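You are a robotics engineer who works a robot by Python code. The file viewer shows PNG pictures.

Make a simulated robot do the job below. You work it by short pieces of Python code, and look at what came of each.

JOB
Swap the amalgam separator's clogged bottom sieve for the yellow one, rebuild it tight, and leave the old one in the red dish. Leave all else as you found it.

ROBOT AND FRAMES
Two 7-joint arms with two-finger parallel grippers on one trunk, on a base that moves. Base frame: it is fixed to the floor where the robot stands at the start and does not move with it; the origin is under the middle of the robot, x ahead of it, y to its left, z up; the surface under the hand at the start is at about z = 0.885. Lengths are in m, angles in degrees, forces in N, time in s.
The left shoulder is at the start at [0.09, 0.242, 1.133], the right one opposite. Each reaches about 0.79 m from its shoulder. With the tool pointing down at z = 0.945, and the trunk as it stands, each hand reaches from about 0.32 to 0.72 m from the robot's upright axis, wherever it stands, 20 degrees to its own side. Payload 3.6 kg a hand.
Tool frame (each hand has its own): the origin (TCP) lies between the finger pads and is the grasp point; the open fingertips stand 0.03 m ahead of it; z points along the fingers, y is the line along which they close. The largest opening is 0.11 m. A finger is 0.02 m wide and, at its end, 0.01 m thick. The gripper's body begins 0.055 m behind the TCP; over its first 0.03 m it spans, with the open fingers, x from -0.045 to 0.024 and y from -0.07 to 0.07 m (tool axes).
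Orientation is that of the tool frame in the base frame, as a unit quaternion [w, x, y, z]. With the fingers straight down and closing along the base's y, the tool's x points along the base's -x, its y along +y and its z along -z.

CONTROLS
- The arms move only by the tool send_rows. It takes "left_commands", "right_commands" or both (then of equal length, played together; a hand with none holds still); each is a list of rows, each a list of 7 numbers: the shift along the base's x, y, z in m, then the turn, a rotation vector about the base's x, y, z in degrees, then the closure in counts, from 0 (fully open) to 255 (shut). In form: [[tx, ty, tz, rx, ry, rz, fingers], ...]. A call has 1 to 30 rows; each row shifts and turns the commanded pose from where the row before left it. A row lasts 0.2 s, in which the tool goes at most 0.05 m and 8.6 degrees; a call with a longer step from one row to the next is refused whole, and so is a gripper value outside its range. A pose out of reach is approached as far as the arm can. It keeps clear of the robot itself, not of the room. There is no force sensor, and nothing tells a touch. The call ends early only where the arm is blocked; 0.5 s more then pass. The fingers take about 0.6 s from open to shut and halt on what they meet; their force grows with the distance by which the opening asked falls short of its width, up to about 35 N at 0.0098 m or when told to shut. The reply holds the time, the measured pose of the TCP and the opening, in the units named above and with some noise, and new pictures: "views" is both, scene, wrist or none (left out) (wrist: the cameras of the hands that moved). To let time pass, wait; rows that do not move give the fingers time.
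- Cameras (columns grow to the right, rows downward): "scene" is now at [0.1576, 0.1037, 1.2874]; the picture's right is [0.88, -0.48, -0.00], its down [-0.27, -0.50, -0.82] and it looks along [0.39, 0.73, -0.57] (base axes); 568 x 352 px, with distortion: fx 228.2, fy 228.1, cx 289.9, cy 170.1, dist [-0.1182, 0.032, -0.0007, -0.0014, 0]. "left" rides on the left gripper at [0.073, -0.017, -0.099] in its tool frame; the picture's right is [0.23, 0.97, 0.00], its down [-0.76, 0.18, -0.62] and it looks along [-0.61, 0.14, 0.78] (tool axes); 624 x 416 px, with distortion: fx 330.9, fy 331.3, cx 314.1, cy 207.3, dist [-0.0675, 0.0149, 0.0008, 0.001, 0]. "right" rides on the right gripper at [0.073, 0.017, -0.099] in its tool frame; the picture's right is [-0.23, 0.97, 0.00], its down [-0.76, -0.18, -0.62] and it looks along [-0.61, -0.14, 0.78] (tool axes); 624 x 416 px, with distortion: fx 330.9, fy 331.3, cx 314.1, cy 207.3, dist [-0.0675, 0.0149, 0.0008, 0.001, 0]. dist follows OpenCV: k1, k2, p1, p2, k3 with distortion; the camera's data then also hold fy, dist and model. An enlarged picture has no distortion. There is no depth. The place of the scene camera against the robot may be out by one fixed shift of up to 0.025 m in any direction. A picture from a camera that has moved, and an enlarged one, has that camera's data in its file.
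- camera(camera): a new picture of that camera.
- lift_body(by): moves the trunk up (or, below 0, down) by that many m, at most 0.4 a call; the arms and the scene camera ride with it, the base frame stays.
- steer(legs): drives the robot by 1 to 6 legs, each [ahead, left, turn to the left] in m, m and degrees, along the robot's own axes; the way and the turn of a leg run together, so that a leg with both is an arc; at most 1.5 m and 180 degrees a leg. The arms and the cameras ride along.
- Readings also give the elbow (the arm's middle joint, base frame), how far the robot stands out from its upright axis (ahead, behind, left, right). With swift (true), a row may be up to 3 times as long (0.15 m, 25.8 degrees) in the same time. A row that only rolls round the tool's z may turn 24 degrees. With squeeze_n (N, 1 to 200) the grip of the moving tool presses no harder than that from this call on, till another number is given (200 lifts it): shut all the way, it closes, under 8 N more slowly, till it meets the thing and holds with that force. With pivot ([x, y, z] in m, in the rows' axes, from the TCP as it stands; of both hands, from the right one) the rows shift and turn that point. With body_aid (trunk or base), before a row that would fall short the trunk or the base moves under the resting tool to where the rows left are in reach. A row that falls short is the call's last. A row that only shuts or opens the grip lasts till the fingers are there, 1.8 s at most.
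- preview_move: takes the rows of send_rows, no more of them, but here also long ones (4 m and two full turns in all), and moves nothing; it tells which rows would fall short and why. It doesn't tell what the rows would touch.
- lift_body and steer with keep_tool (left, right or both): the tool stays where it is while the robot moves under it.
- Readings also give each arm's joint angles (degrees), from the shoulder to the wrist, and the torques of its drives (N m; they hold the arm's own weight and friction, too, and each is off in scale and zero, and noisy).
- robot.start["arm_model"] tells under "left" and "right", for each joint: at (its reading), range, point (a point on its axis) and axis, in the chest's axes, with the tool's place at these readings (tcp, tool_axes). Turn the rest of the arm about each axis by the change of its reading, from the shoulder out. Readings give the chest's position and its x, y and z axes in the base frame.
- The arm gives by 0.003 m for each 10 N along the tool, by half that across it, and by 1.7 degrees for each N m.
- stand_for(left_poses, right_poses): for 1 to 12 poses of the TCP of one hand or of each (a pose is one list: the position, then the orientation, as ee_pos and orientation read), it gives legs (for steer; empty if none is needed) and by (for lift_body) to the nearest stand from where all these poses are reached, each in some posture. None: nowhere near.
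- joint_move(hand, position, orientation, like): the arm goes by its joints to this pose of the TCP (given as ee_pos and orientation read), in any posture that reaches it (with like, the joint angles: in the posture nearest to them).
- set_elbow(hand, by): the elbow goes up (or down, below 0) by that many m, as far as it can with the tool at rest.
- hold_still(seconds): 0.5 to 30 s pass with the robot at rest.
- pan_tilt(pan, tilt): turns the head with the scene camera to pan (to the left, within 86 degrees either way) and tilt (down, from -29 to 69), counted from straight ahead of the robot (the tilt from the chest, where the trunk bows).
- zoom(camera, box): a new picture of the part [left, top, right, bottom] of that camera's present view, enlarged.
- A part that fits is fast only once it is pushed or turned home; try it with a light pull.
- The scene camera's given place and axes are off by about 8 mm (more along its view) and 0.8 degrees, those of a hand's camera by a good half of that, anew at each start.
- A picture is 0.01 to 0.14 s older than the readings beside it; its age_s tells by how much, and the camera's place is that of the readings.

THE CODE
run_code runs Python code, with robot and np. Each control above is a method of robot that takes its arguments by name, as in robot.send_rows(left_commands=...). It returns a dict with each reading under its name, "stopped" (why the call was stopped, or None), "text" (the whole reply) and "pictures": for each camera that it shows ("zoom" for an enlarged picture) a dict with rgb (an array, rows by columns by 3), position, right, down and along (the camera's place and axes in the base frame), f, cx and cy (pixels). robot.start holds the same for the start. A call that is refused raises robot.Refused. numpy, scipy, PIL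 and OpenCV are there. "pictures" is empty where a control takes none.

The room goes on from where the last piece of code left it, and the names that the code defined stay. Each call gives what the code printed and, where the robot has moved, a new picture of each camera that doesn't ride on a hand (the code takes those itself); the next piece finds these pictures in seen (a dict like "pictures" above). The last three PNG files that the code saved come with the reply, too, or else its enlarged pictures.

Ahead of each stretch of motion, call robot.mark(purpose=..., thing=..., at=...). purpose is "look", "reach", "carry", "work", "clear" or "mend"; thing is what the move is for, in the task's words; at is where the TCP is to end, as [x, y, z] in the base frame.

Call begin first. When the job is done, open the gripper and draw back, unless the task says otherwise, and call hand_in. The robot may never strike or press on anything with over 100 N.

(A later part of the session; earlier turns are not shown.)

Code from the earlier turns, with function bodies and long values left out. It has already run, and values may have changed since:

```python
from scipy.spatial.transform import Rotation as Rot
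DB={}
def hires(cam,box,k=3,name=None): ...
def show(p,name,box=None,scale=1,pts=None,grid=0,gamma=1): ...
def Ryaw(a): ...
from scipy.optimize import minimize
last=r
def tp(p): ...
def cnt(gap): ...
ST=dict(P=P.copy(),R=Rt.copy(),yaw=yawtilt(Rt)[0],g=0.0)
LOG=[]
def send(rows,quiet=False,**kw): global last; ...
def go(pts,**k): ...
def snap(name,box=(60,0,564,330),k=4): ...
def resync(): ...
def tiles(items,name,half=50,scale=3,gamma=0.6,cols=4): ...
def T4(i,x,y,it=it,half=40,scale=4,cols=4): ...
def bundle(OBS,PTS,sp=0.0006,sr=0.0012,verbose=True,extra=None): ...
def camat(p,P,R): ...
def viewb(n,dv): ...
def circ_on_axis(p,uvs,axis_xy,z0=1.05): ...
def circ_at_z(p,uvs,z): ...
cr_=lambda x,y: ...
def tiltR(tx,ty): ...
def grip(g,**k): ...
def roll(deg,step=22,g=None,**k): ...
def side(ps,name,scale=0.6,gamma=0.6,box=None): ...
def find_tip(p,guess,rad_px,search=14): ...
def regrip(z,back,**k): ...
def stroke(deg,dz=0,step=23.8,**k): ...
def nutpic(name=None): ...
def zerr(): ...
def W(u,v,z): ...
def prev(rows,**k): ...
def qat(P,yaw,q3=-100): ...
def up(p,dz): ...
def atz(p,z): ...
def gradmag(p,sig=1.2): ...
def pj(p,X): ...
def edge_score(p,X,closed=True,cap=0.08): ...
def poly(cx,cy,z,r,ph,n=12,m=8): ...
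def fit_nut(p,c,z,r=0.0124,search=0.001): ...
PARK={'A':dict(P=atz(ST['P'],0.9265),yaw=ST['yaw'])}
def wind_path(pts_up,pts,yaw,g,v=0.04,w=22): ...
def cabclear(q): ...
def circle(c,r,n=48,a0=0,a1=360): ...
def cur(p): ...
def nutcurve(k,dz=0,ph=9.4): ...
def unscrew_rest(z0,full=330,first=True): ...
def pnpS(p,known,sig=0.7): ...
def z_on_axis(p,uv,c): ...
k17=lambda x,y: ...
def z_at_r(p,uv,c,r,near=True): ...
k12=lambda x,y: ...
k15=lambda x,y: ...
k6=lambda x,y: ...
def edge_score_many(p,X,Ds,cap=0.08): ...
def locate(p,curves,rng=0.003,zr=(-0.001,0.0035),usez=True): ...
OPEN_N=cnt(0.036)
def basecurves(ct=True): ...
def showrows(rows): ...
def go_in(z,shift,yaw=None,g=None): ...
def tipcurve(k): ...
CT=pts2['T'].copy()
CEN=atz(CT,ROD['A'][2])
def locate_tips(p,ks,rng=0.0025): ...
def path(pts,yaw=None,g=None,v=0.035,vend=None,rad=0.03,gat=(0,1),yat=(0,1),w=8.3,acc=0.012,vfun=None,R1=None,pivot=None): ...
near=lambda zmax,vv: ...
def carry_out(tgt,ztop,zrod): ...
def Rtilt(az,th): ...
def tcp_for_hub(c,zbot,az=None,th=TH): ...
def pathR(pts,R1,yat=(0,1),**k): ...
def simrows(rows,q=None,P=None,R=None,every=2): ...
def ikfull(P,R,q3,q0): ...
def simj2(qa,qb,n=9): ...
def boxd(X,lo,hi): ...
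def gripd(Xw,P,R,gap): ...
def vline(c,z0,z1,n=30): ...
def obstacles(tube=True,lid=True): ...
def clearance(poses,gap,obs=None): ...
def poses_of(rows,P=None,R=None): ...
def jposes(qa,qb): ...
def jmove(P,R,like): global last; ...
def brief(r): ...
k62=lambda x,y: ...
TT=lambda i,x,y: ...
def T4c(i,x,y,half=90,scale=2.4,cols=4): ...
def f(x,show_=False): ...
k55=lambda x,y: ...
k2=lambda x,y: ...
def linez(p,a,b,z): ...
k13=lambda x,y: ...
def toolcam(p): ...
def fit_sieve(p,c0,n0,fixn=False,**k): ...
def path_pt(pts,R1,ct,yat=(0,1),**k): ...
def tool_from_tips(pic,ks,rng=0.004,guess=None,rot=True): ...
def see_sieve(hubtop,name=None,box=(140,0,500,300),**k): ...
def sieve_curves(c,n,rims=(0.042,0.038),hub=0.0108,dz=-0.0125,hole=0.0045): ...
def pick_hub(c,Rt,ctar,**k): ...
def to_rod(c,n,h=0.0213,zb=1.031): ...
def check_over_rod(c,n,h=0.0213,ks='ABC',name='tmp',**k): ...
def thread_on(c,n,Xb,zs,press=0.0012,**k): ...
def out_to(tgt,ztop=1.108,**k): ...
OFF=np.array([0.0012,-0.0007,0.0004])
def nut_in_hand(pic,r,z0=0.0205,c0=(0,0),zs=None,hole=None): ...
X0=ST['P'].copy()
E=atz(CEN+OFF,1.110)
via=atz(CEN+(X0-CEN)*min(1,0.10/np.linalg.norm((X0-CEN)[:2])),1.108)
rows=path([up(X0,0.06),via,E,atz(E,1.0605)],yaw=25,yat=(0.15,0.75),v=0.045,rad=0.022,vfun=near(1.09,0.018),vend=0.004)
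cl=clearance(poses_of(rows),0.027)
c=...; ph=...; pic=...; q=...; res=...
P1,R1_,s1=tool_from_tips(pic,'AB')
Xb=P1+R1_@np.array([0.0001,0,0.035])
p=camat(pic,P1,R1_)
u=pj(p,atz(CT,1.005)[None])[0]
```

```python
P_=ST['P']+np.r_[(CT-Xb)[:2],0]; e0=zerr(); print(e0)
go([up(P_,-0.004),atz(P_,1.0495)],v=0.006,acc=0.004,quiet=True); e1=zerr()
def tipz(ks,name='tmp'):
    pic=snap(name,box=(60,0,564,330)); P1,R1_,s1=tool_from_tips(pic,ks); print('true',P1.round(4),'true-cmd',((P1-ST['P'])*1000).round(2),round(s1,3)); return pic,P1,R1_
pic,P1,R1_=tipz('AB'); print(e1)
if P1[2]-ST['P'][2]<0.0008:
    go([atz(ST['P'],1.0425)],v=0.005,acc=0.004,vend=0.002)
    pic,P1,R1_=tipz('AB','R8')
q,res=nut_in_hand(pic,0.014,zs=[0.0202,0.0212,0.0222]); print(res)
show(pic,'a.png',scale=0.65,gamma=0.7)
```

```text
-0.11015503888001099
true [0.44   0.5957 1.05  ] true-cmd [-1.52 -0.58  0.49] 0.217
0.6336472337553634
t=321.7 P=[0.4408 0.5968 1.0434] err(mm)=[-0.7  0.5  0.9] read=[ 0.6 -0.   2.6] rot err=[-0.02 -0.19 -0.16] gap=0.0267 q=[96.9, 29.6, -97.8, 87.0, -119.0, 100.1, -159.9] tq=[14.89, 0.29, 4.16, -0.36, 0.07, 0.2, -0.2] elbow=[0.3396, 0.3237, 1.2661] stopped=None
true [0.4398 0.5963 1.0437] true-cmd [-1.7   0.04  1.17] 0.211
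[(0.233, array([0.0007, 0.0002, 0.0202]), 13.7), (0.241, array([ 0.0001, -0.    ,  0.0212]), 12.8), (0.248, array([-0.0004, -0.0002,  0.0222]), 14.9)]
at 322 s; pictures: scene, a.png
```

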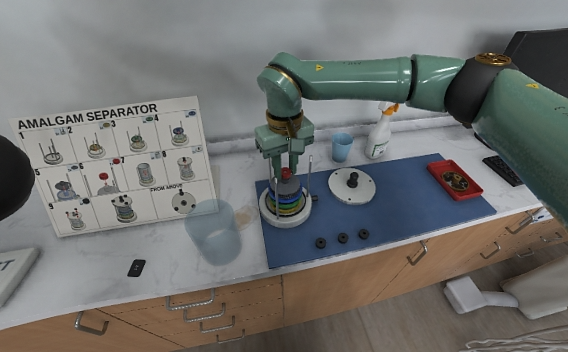

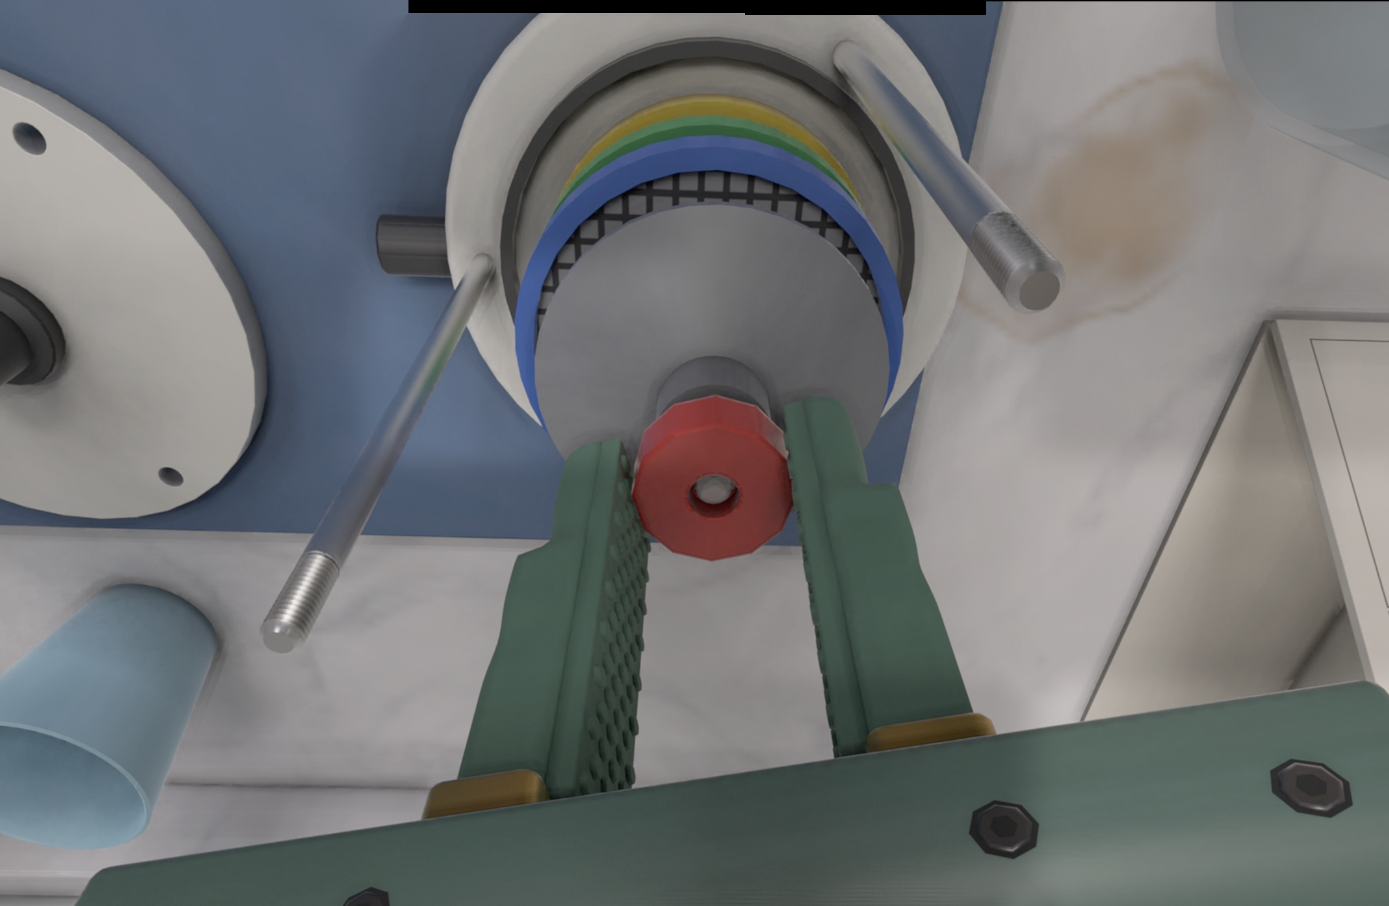

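```python
robot.mark(purpose='work',thing='red nut',at=[float(CT[0]),float(CT[1]),1.0387])
def screw(deg,dz,step=23.8,**k):
    n=int(np.ceil(abs(deg)/step))
    try: return send([[0,0,dz/n,0,0,deg/n,ST['g']]]*n,**k)
    except robot.Refused as e:
        print('refused',e); return stroke(deg,dz=dz,step=step,**k)
def tipdepth(r_nut=0.014,z=0.0212,rt=0.00275,name=None):
    """rod tip and nut top in the tool frame, from an enlarged hand picture"""
    pic=snap(name,box=(250,130,380,250),k=6); q=toolcam(pic)
    best=[]
    for z_ in (z-0.002,z-0.001,z,z+0.001,z+0.002):
        c,ph,s=fit_nut(q,np.array([0,0,0.]),z_,r_nut); best.append((s,c,ph))
    c,ph,s=fit_nut(q,np.array([0,0,0.]),z,r_nut)
    return pic,q,c,ph,s
pic0,q0,c0,ph0,s0=tipdepth(name='R9'); print(c0,ph0,s0)
screw(-330,-0.0013)
pic1,q1,c1,ph1,s1=tipdepth(name='R10'); print(c1,ph1,s1)
pic,P1,R1_=tipz('AB')
side([pic0,pic1],'a.png',scale=0.9,gamma=0.6); show(pic,'b.png',scale=0.5,gamma=0.7)
```

```text
[0.0001 0.     0.0212] 15.329433496681428 0.23746202422732274
t=325.0 P=[0.4417 0.5963 1.0426] err(mm)=[ 0.2 -0.1  1.4] read=[0.5 0.3 2.6] rot err=[ 0.01  0.06 -0.01] gap=0.0267 q=[78.8, 28.0, -70.7, 86.8, -149.0, 125.0, 154.7] tq=[15.15, -0.62, 4.3, 0.85, 0.02, 0.05, -0.16] elbow=[0.3316, 0.3301, 1.1913] stopped=None
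[0.0001 0.0001 0.0212] 12.809910909589485 0.23759434927683412
true [0.4399 0.5962 1.0426] true-cmd [-1.56 -0.11  1.43] 0.211
at 325 s; pictures: scene, a.png, b.png
```

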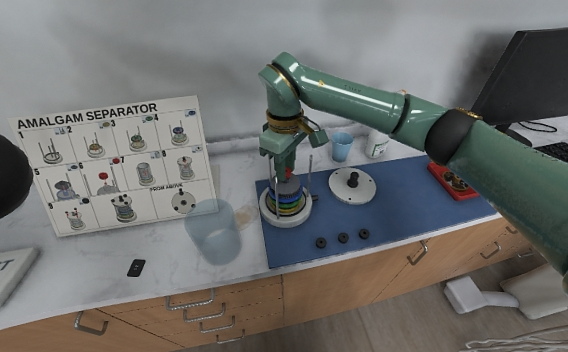

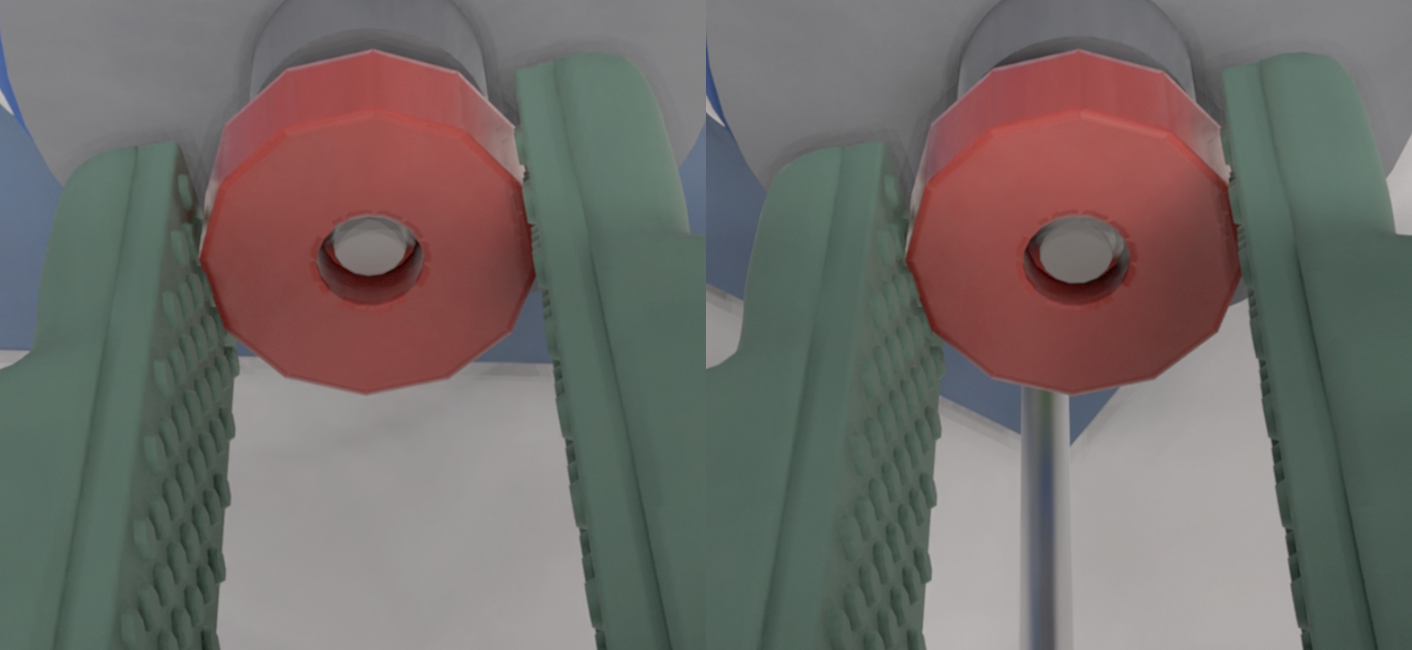

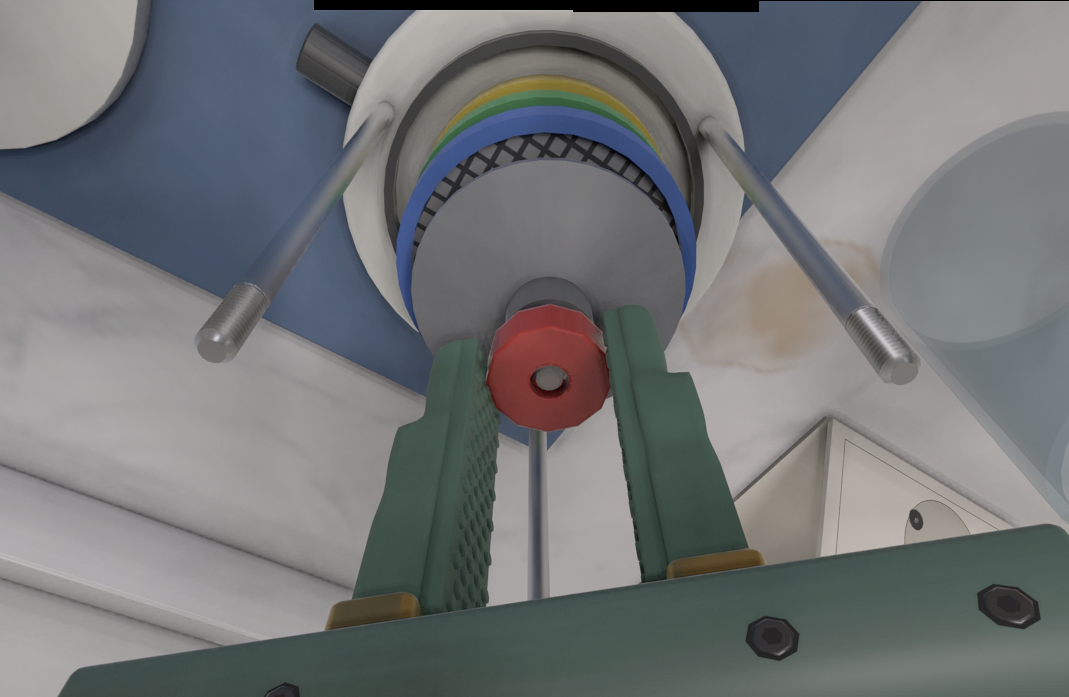

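```python
for i in range(3):
    regrip(ST['P'][2],330,quiet=True); print('gap',last['right_finger_gap'])
    screw(-330,-0.00115)
    if last['stopped']: break
pic2,q2,c2,ph2,s2=tipdepth(name='R11',z=0.0198); print(c2,ph2,s2)
pic,P1,R1_=tipz('AB')
side([pic1,pic2],'a.png',scale=0.9,gamma=0.6)
```

```text
gap 0.0258
t=332.5 P=[0.4395 0.5961 1.0401] err(mm)=[-2.  -0.3  0. ] read=[-1.  -0.2 -0.1] rot err=[-0.15  0.21  0.17] gap=0.0257 q=[79.3, 28.1, -71.9, 86.7, -147.7, 123.6, 155.6] tq=[15.79, -1.67, 5.11, 1.61, 0.31, 0.12, -0.18] elbow=[0.3348, 0.3307, 1.1934] stopped=None
gap 0.0258
t=340.1 P=[0.44   0.5947 1.0393] err(mm)=[-1.5 -1.6  0.4] read=[0.2 0.8 1.7] rot err=[-0.04 -0.12 -0.19] gap=0.0249 q=[79.5, 28.4, -72.7, 86.9, -146.8, 122.5, 156.8] tq=[16.1, -0.32, 5.33, 1.21, 0.02, -0.23, -0.16] elbow=[0.3326, 0.3276, 1.19] stopped=None
gap 0.0267
t=347.6 P=[0.4404 0.5969 1.0379] err(mm)=[-1.2  0.6  0.2] read=[-0.9  0.4 -0.5] rot err=[-0.16  0.15 -0.13] gap=0.0267 q=[80.1, 28.3, -73.7, 86.5, -145.6, 121.5, 157.3] tq=[16.06, -0.66, 5.2, 1.56, 0.21, 0.07, -0.16] elbow=[0.3363, 0.3291, 1.1948] stopped=None
[-0.0002 -0.0001  0.0198] 7.868356487144107 0.24170920161607545
true [0.4401 0.5965 1.0371] true-cmd [-1.44  0.15 -0.61] 0.21
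at 348 s; pictures: scene, a.png
```

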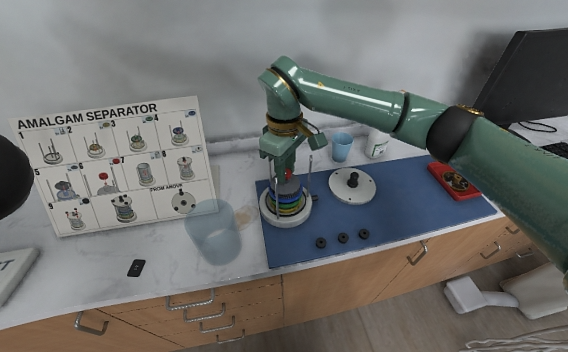

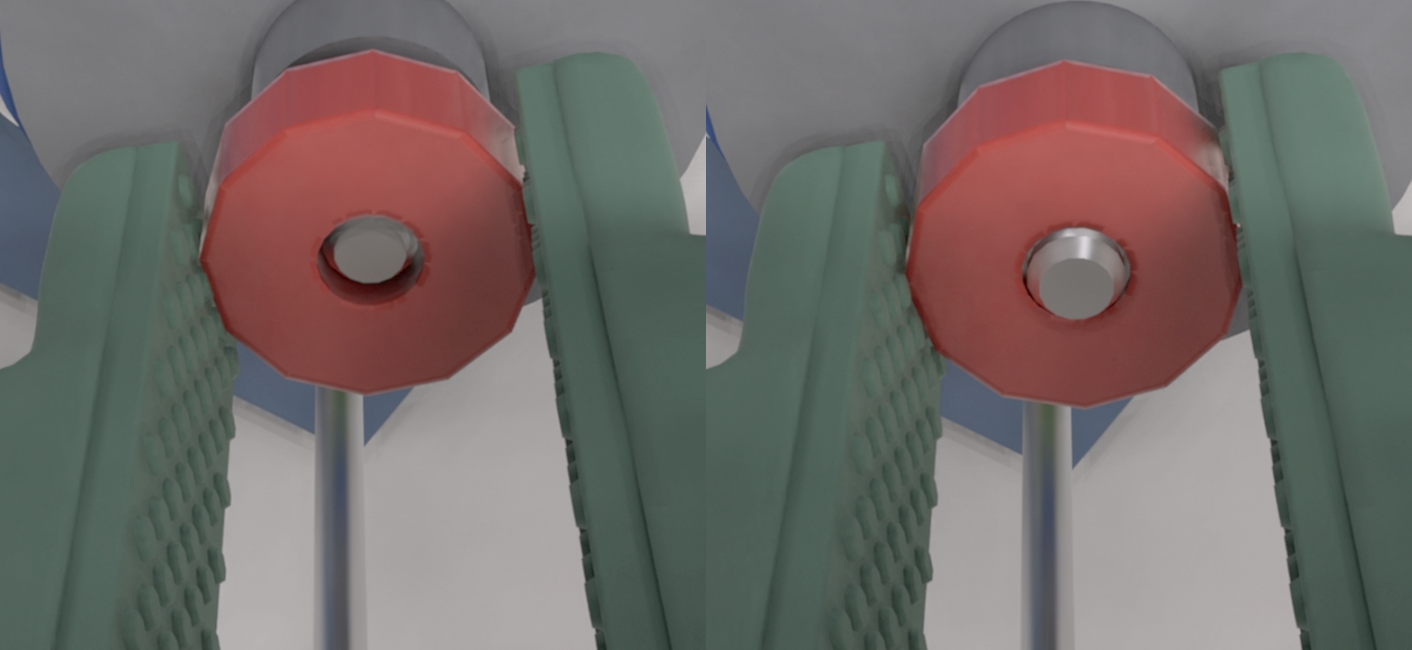

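```python
def yawerr():
    R=Rot.from_quat(np.roll(last['right_orientation'],-1)).as_matrix(); return np.degrees(Rot.from_matrix(R@ST['R'].T).as_rotvec())[2]
def tq7(n=4):
    v=[last['right_joint torques'][6]]+[robot.camera(camera='right')['right_joint torques'][6] for _ in range(n-1)]; return float(np.mean(v))
p=DB['N1']; Pn,Rn=tp(p); print('original red phase',fit_nut(camat(p,Pn,Rn),atz(CT,1.0175),1.0175,0.014,search=0.002))
regrip(ST['P'][2],217,quiet=True); print('gap',last['right_finger_gap'],'tq',tq7(),ST['yaw'])
y0=ST['yaw']
screw(-92,-0.0003,quiet=True); print(ST['yaw']-y0,round(tq7(),3),round(yawerr(),2),last['right_finger_gap'])
for i in range(9):
    if abs(tq7()+0.18)>0.25: break
    screw(-12,0,quiet=True); print(ST['yaw']-y0,round(tq7(),3),round(yawerr(),2),last['right_finger_gap'],last['stopped'])
    if last['stopped']: break
pic3,q3,c3,ph3,s3=tipdepth(name='R12',z=0.0198); print(c3,ph3,s3)
side([pic2,pic3],'a.png',scale=0.9,gamma=0.6)
```

```text
original red phase (array([0.4401, 0.5955, 1.0175]), np.float64(9.837190209994048), np.float64(0.26309498962554306))
Traceback (most recent call last):
  File "code107", line 6, in <module>
    regrip(ST['P'][2],217,quiet=True); print('gap',last['right_finger_gap'],'tq',tq7(),ST['yaw'])
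                                                                                 ~~~^^
  File "code107", line 4, in tq7
    v=[last['right_joint torques'][6]]+[robot.camera(camera='right')['right_joint torques'][6] for _ in range(n-1)]; return float(np.mean(v))
                                        ~~~~~~~~~~~~~~~~~~~~~~~~~~~~^^^^^^^^^^^^^^^^^^^^^^^
KeyError: 'right_joint torques'
at 351 s; pictures: scene
```

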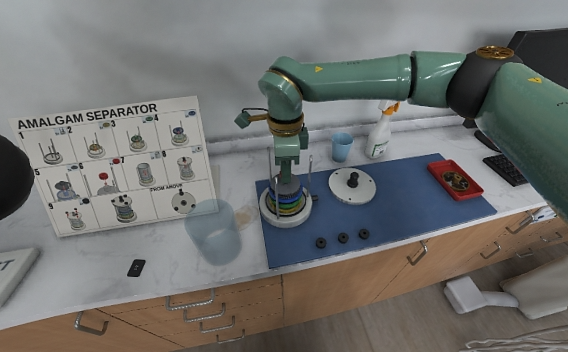

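```python
def tq7(): return last['right_joint torques'][6]
print('gap',last['right_finger_gap'],'tq',tq7(),ST['yaw'])
y0=ST['yaw']
screw(-92,-0.0003,quiet=True); print(ST['yaw']-y0,round(tq7(),3),round(yawerr(),2),last['right_finger_gap'])
for i in range(9):
    if abs(tq7()+0.18)>0.25: break
    screw(-12,0,quiet=True); print(ST['yaw']-y0,round(tq7(),3),round(yawerr(),2),last['right_finger_gap'],last['stopped'])
    if last['stopped']: break
pic3,q3,c3,ph3,s3=tipdepth(name='R12',z=0.0198); print(c3,ph3,s3)
side([pic2,pic3],'a.png',scale=0.9,gamma=0.6)
```

```text
gap 0.026 tq -0.13 -88.00000000000014
-92.0 -0.15 -0.11 0.026
-104.0 -0.22 0.07 0.0259 None
-116.0 -0.23 0.1 0.0251 None
-128.0 -0.15 0.11 0.0255 None
-140.0 -0.09 0.2 0.0254 None
-152.0 0.03 0.41 0.0248 None
-164.0 0.19 0.8 0.0248 None
[-0.0001 -0.0003  0.0198] 8.309378768197032 0.23663563542739632
at 356 s; pictures: scene, a.png
```

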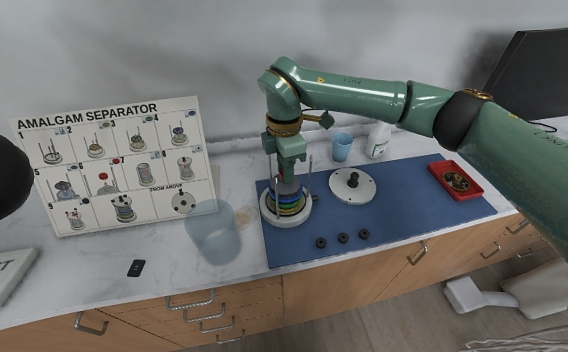

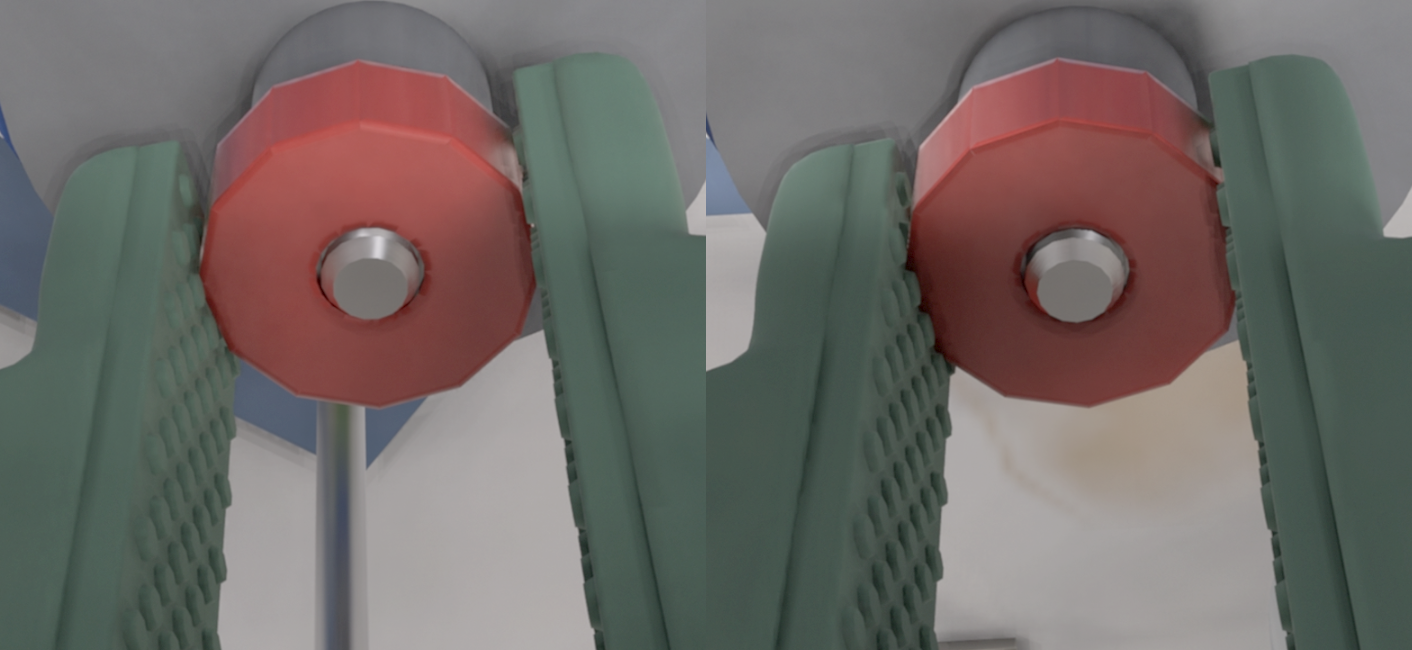

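```python
Sx=hires('scene',[5,90,225,245],6); show(Sx,'a.png',scale=1.05,gamma=1.0); print(Sx['rgb'].shape)
for k in ['L0','L1','S1','S2','S0']: print(k,DB[k]['rgb'].shape)
```

```text
(1037, 1506, 3)
L0 (1193, 2659, 3)
L1 (1186, 2386, 3)
S1 (666, 1471, 3)
S2 (974, 1516, 3)
S0 (939, 878, 3)
at 356 s; pictures: a.png
```

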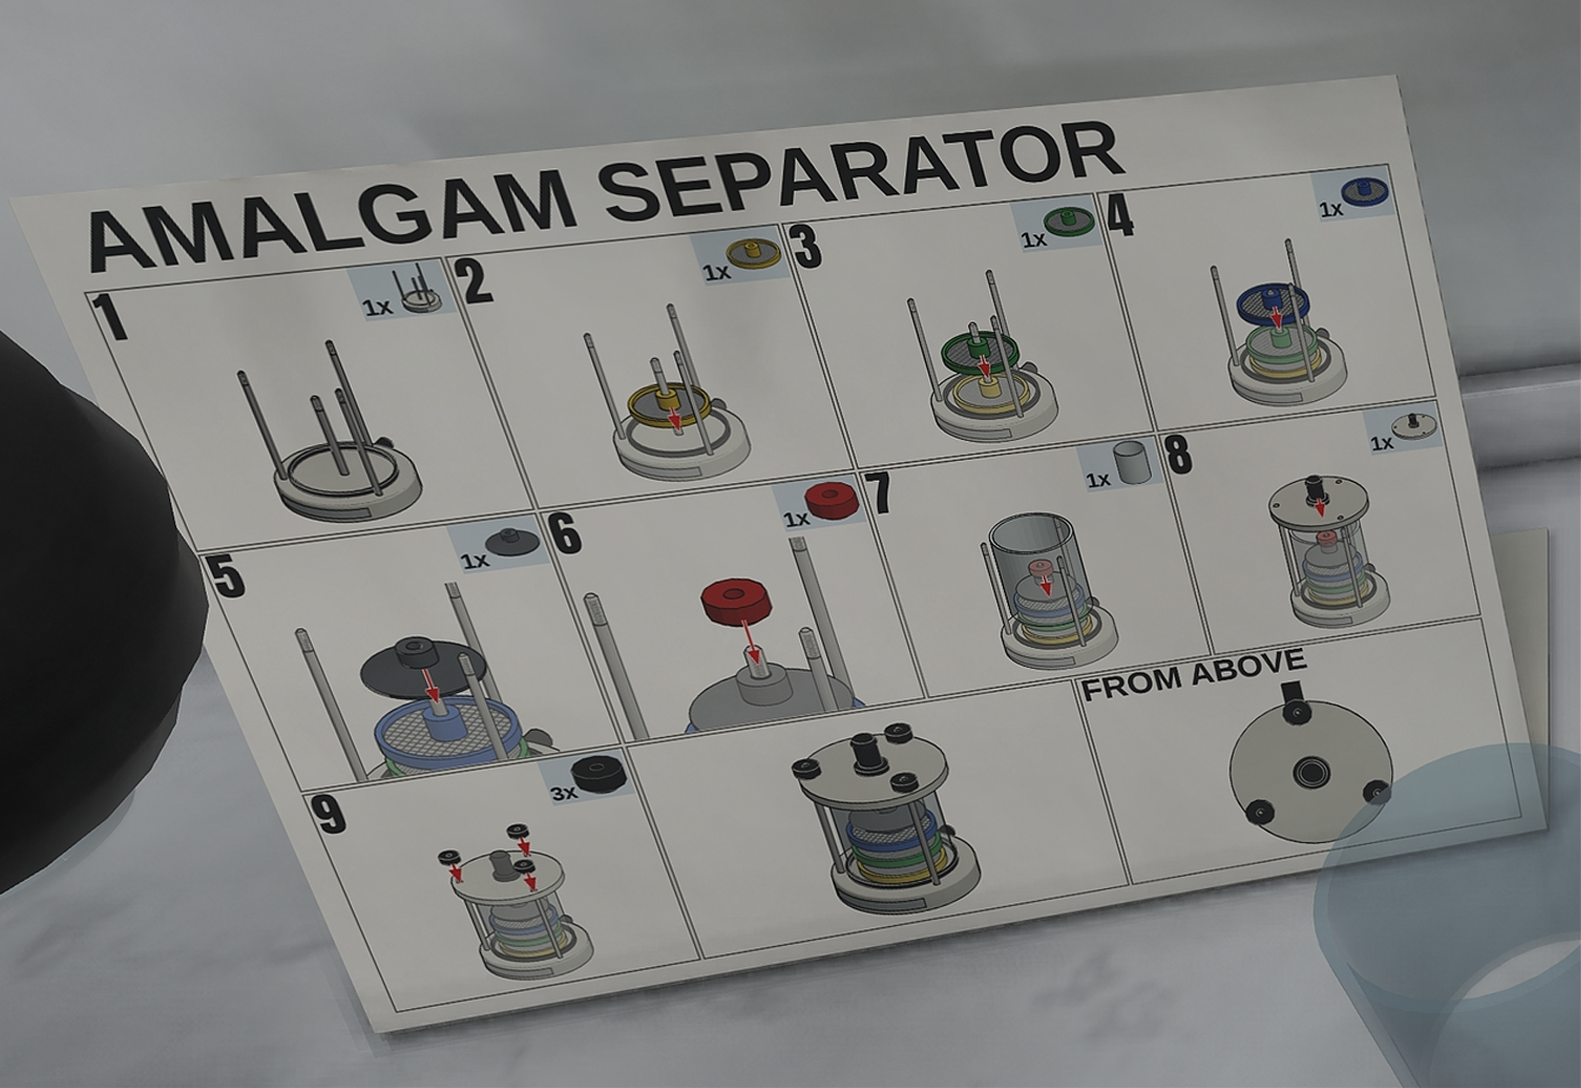

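```python
for i in range(3):
    screw(-10,0,quiet=True)
    pic4,q4,c4,ph4,s4=tipdepth(name='R13',z=0.0198)
    print(ST['yaw']-y0,round(tq7()+0.19,3),round(yawerr(),2),last['right_finger_gap'],last['stopped'],'phase in tool',round(ph4,1),round(s4,3))
    if last['stopped'] or tq7()+0.19>0.65: break
side([pic3,pic4],'a.png',scale=0.9,gamma=0.6)
```

```text
-173.99999999999997 0.52 0.92 0.0248 None phase in tool 6.1 0.228
-183.99999999999997 0.66 1.19 0.025 None phase in tool 5.2 0.228
at 357 s; pictures: scene, a.png
```

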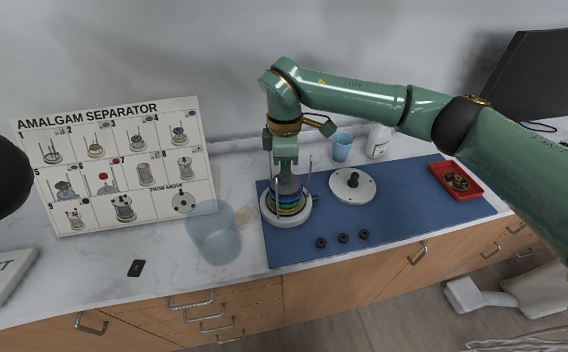

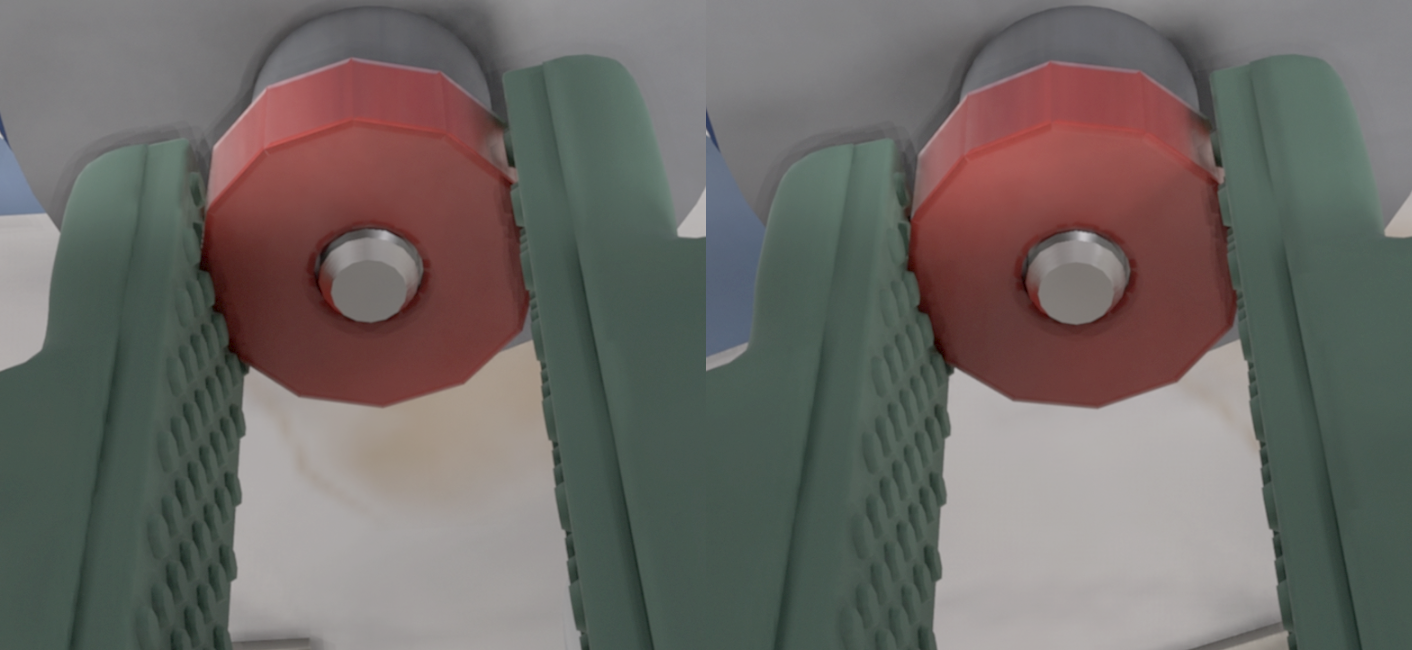

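```python
robot.mark(purpose='clear',thing='red nut',at=[float(CT[0]),float(CT[1]),1.111])
grip(OPEN_N,quiet=True)
pic5,q5,c5,ph5,s5=tipdepth(name='R14',z=0.0198); print('phase after release',ph5,s5,tq7(),yawerr())
pic,P1,R1_=tipz('AB' if 0 else 'BC' if 0 else 'ABC','R15'); print(np.degrees(Rot.from_matrix(R1_@ST['R'].T).as_rotvec()))
p=camat(pic,P1,R1_); show(p,'a.png',scale=0.55,gamma=0.7,pts=pj(p,np.vstack([tipcurve(k_)[::3] for k_ in 'ABCT'])))
T0=atz(PARK['tube']['P'],1.047)
rows=wind_path([atz(ST['P'],1.104)],[atz(ST['P']+(T0-ST['P'])*0.12,1.113),atz(ST['P']+(T0-ST['P'])*0.75,1.108),T0],-80.6,0)
prev(rows,swift=True); 
print(clearance(poses_of(rows[:4]),0.036)); print(clearance(poses_of(rows)[8:],0.11)); print(np.round(rows,3))
```

```text
phase after release 4.01064635406663 0.254767089824838 -0.23 0.05520976691568577
true [0.4386 0.5958 1.0397] true-cmd [-2.88 -0.55  2.26] 0.144
[-0.1489 -0.1101  0.0612]
14 every row is in reach
{'A': (0.0204, 'finger', 2), 'B': (0.0437, 'finger', 2), 'C': (0.0257, 'finger', 0), 'T': (0.0126, 'finger', 0), 'bottle': (0.2654, 'cam', 0), 'cup': (0.2218, 'finger', 0), 'base': (0.1018, 'finger', 0), 'tube': (0.1109, 'finger', 7), 'lid': (0.1911, 'finger', 0)}
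{'A': (0.0336, 'finger', 0), 'B': (0.0941, 'finger', 0), 'C': (0.0217, 'finger', 0), 'T': (0.0738, 'finger', 0), 'bottle': (0.3276, 'cam', 0), 'cup': (0.2746, 'finger', 0), 'base': (0.1235, 'finger', 15), 'tube': (0.0139, 'finger', 19), 'lid': (0.2635, 'finger', 0)}
[[  0.      0.      0.012   0.      0.     -0.    171.545]
 [  0.      0.      0.022   0.      0.      0.    171.545]
 [ -0.002   0.003   0.032   0.      0.      0.    171.545]
 [ -0.02    0.028   0.01    0.      0.      0.    171.545]
 [ -0.015   0.021  -0.001   0.      0.     10.633 171.545]
 [ -0.015   0.021  -0.001   0.      0.     21.267 152.485]
 [ -0.014   0.021  -0.002   0.      0.     21.267 133.424]
 [ -0.013   0.018  -0.007   0.      0.     21.267 114.364]
 [ -0.009   0.014  -0.011   0.      0.     21.267  95.303]
 [ -0.007   0.011  -0.012   0.      0.     21.267  76.242]
 [ -0.005   0.008  -0.011   0.      0.     21.267  57.182]
 [ -0.004   0.006  -0.009   0.      0.     21.267  38.121]
 [ -0.003   0.004  -0.007   0.      0.     21.267  19.061]
 [ -0.002   0.003  -0.005   0.      0.     10.633   0.   ]]
at 358 s; pictures: scene, a.png
```

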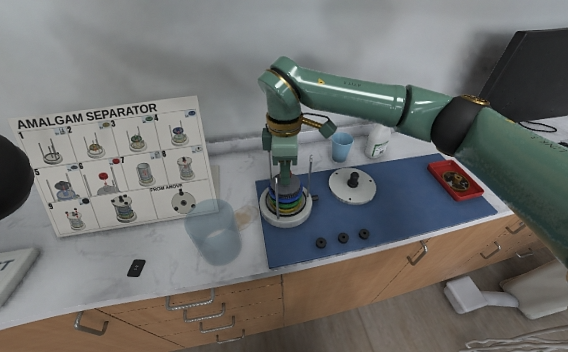

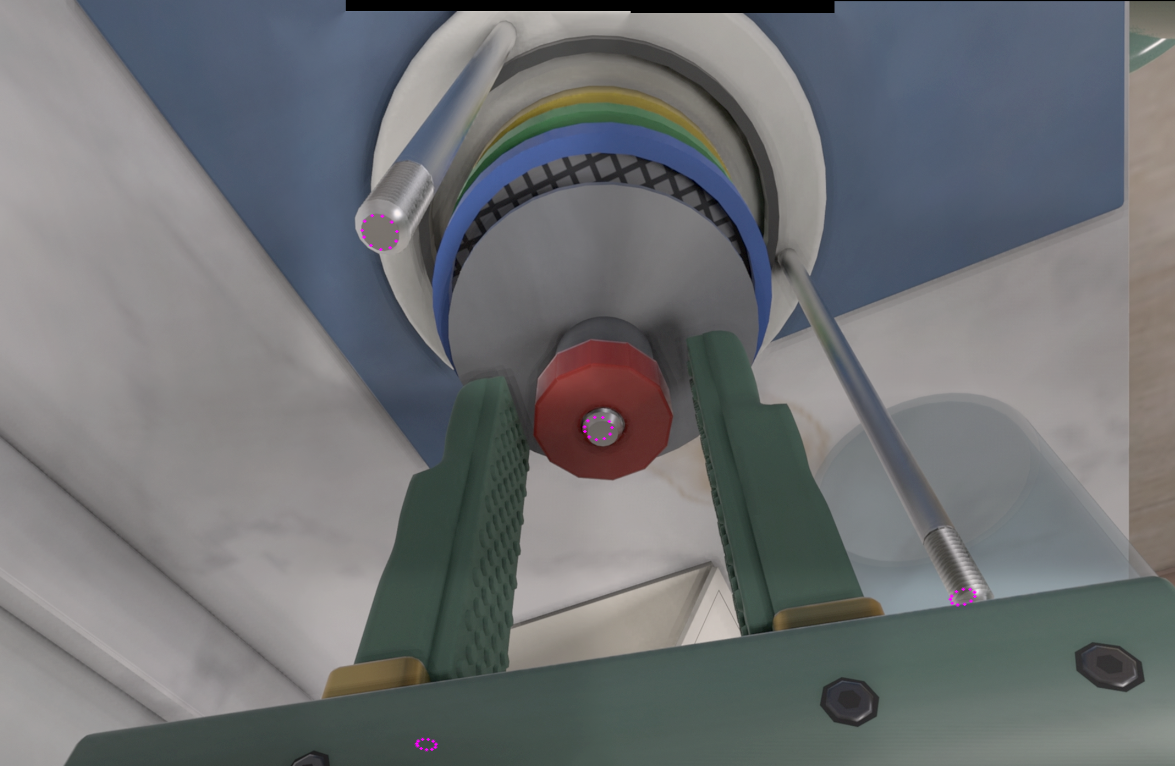

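```python
robot.mark(purpose='reach',thing='clear tube',at=[float(x) for x in PARK['tube']['P']])
send(rows,swift=True)
pic=snap('T8',box=(60,0,564,330)); p=cur(pic)
c0=atz(PARK['tube']['P'],1.003)
d,s=locate(p,[circle(c0,0.05,96),circle(c0,0.046,96)],rng=0.004,zr=(-0.003,0.003)); print(d*1000,s)
show(p,'a.png',scale=0.65,gamma=0.8,pts=pj(p,np.vstack([circle(c0+d,0.05,48),circle(c0+d,0.046,48),circle(atz(c0+d,0.8865),0.05,48)])))
```

```text
t=361.0 P=[0.3323 0.7548 1.0455] err(mm)=[-0.3  1.1 -1.5] read=[-0.1  0.6  0.4] rot err=[-0.06  0.03  0.55] gap=0.1098 q=[99.0, 3.2, -99.9, 79.3, -113.9, 97.5, -35.7] tq=[16.74, -0.31, 5.76, -0.68, 0.11, -0.08, -0.16] elbow=[0.3244, 0.4674, 1.2772] stopped=None
[-0.0604 -1.5094 -0.9683] 0.15016036683916045
at 361 s; pictures: scene, a.png
```

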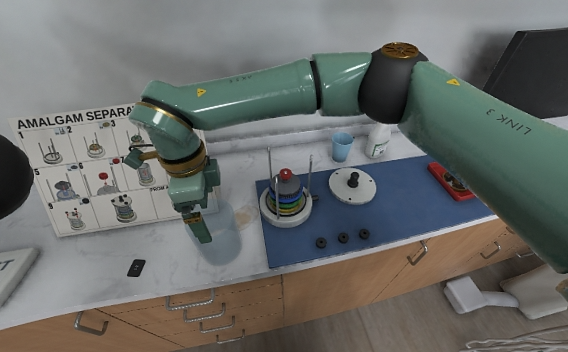

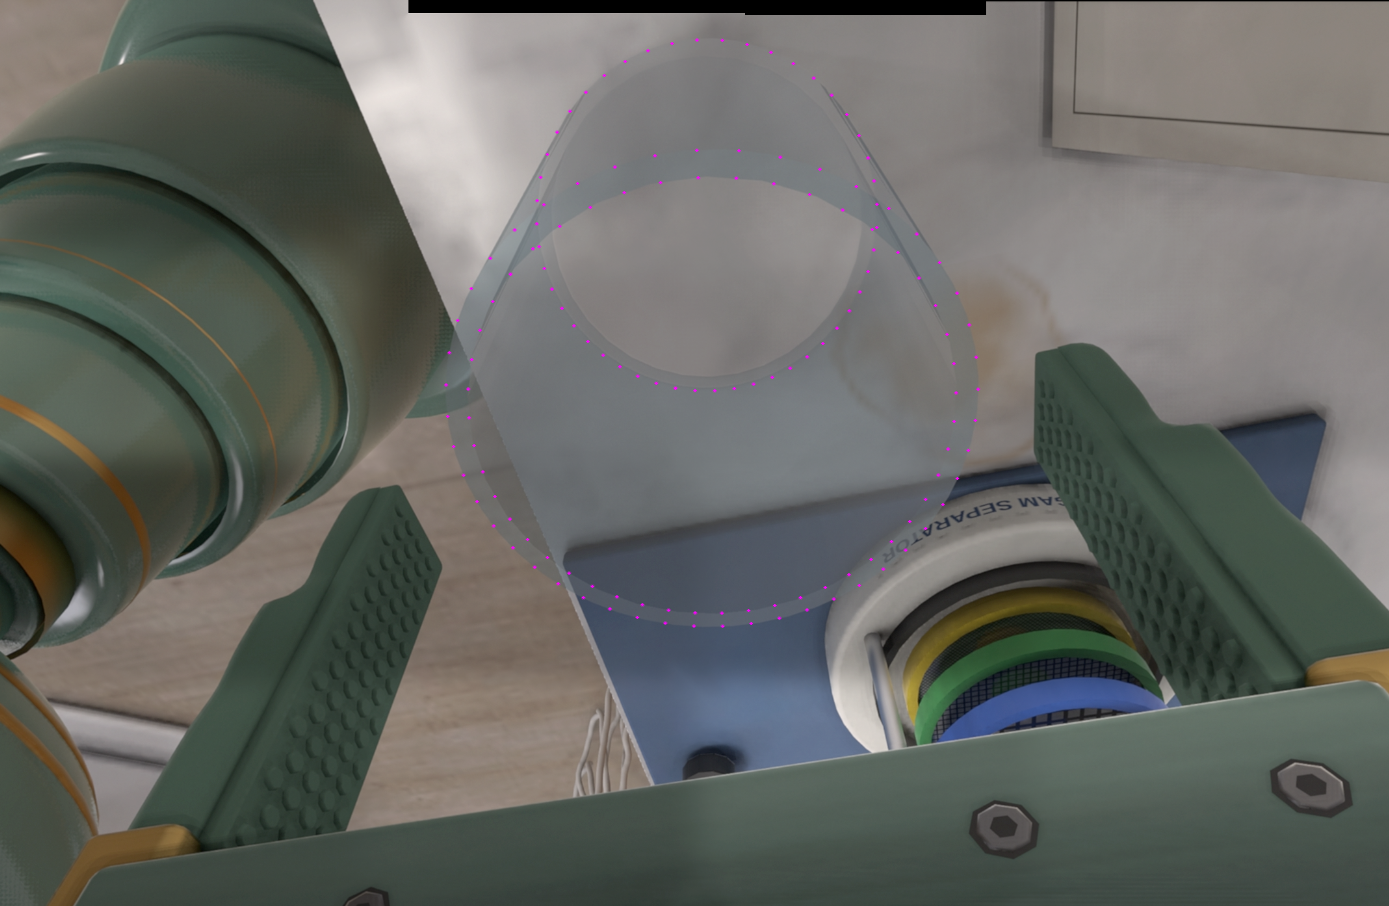

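```python
Pg=atz(PARK['tube']['P']+d,0.9785)
go([atz(Pg,1.036),Pg],v=0.025,acc=0.01,rad=0.005,quiet=True)
grip(255,squeeze_n=22)
def tube_in_hand(pic,c0=np.array([0,0,-0.0235]),h=0.116):
    q=toolcam(pic)
    def cur_(x):
        n=np.array([np.radians(x[3]),np.radians(x[4]),1.]); n/=np.linalg.norm(n); c=c0+x[:3]/1000
        a=np.cross([0,1,0.],n); a/=np.linalg.norm(a); b=np.cross(n,a); t=np.linspace(0,2*np.pi,96,endpoint=False)
        ring=lambda cc,r:cc+r*(np.cos(t)[:,None]*a+np.sin(t)[:,None]*b)
        return [ring(c,0.05),ring(c,0.046),ring(c+n*h,0.05),ring(c+n*h,0.046)],c,n
    d,s=locate(q,cur_(np.zeros(5))[0],rng=0.003,zr=(-0.003,0.003))
    x0=np.r_[d*1000,0,0]
    s=minimize(lambda x:-np.mean([edge_score(q,X) for X in cur_(x)[0]]),x0,method='Nelder-Mead',options=dict(initial_simplex=x0+np.vstack([np.zeros(5),np.diag([.3,.3,.3,.3,.3])]),xatol=0.01,fatol=1e-6,maxfev=1500))
    cs,c,n=cur_(s.x); return q,cs,c,n,-s.fun
pic=snap('T9',box=(20,0,604,400),k=3); q,cs,c,n,s=tube_in_hand(pic); print(c,np.degrees(n[:2]),s,'bottom',c+n*0.116)
show(q,'a.png',scale=0.65,gamma=0.8,pts=pj(q,np.vstack([x[::2] for x in cs])))
X0=ST['P'].copy(); E=atz(CEN+OFF,1.163)
rows=path([atz(X0,1.10),atz(X0+(E-X0)*0.18,1.164),E],v=0.04,rad=0.03,vend=0.004)
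prev(rows); print(np.round(X0+np.cumsum(np.array(rows)[:,:3],0),4))
for i,(s_,r_) in enumerate(LOG):
    if s_['P'][2]>1.15 and np.linalg.norm(s_['P'][:2]-CEN[:2])<0.2: print(i,s_['P'].round(4),r_['right_joint angles'],r_['right_elbow'])
```

```text
t=363.1 P=[0.3324 0.7525 0.9766] err(mm)=[-0.1  0.3 -1.9] read=[-0.6 -0.8 -0.5] rot err=[-0.01  0.12  0.34] gap=0.0998 q=[91.7, 2.4, -103.1, 77.0, -117.2, 91.0, -33.1] tq=[16.14, -2.4, 5.07, -0.02, 0.32, 0.09, -0.24] elbow=[0.3214, 0.4709, 1.2361] stopped=None
[ 0.0008  0.0003 -0.0221] [-0.0168 -0.0985] 0.12830963184802965 bottom [0.0007 0.0001 0.0939]
12 every row is in reach
[[0.3325 0.7521 0.9916]
 [0.3325 0.7521 1.0167]
 [0.3325 0.7521 1.0532]
 [0.3338 0.7503 1.093 ]
 [0.3417 0.7389 1.1301]
 [0.3565 0.7176 1.1593]
 [0.3789 0.6854 1.1637]
 [0.3995 0.6557 1.1635]
 [0.4161 0.6319 1.1633]
 [0.4286 0.614  1.1631]
 [0.437  0.6019 1.163 ]
 [0.4413 0.5957 1.163 ]]
0 [0.336  0.6442 1.1602] [119.0, 22.8, -104.6, 100.6, -98.6, 98.1, -17.8] [0.3181, 0.3568, 1.3825]
71 [0.4399 0.5967 1.161 ] [116.8, 27.5, -107.5, 84.8, -102.2, 102.8, -59.6] [0.3258, 0.3316, 1.3646]
at 363 s; pictures: scene, a.png
```

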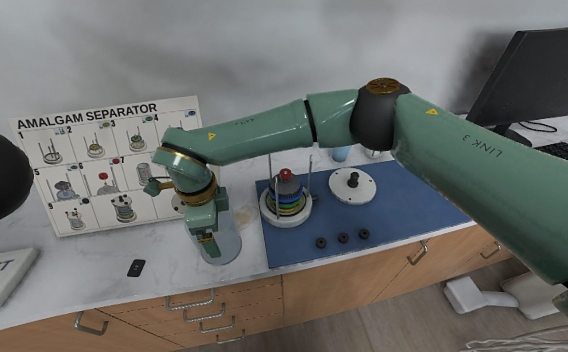

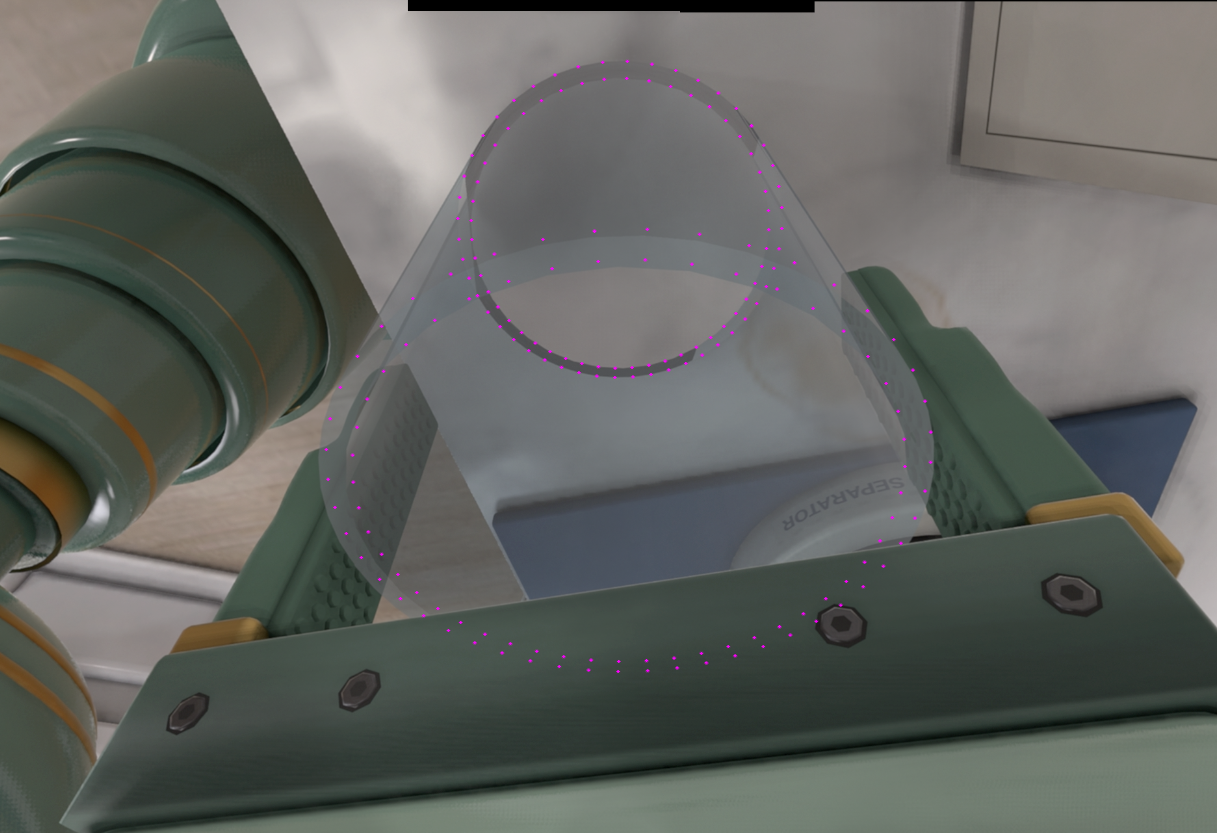

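```python
robot.mark(purpose='carry',thing='clear tube',at=[float(CEN[0]),float(CEN[1]),1.0115])
E=atz(CEN+np.array([0.0012,-0.0001,0])-ST['R']@np.array([0.0004,0,0]),1.162)
rows=path([atz(X0,1.10),atz(X0+(E-X0)*0.18,1.1635),E],v=0.04,rad=0.03,vend=0.004)
send(rows); print(cabclear(np.array(last['right_joint angles'])))
pic=snap('T10',box=(20,0,604,400),k=3); q,cs,c,n,s=tube_in_hand(pic); print(c,np.degrees(n[:2]),s,'bottom',c+n*0.116)
P1,R1_,s1=tool_from_tips(pic,'ABC'); print('true',P1,'true-cmd',((P1-ST['P'])*1000).round(2),s1)
p=camat(pic,P1,R1_)
show(q,'a.png',scale=0.9,gamma=0.8,pts=np.vstack([pj(q,np.vstack([x[::2] for x in cs])),pj(p,np.vstack([tipcurve(k_)[::4] for k_ in 'ABCT']))]))
```

```text
t=365.9 P=[0.441  0.5951 1.1618] err(mm)=[-0.3 -0.8 -0.2] read=[-0.8 -0.6  0.1] rot err=[0.04 0.17 0.15] gap=0.1 q=[113.8, 28.4, -102.0, 84.6, -107.7, 107.9, -61.3] tq=[18.01, -1.84, 5.88, -1.87, 0.07, 0.04, -0.17] elbow=[0.3292, 0.3267, 1.349] stopped=None
(np.float64(0.015), array([0.377, 0.271, 1.35 ]))
[ 0.0009 -0.0001 -0.024 ] [ 0.4435 -0.072 ] 0.11848692551564904 bottom [ 0.0018 -0.0003  0.092 ]
true [0.4398 0.5959 1.1608] true-cmd [-1.52 -0.03 -1.23] 0.24563282609496445
at 366 s; pictures: scene, a.png
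```

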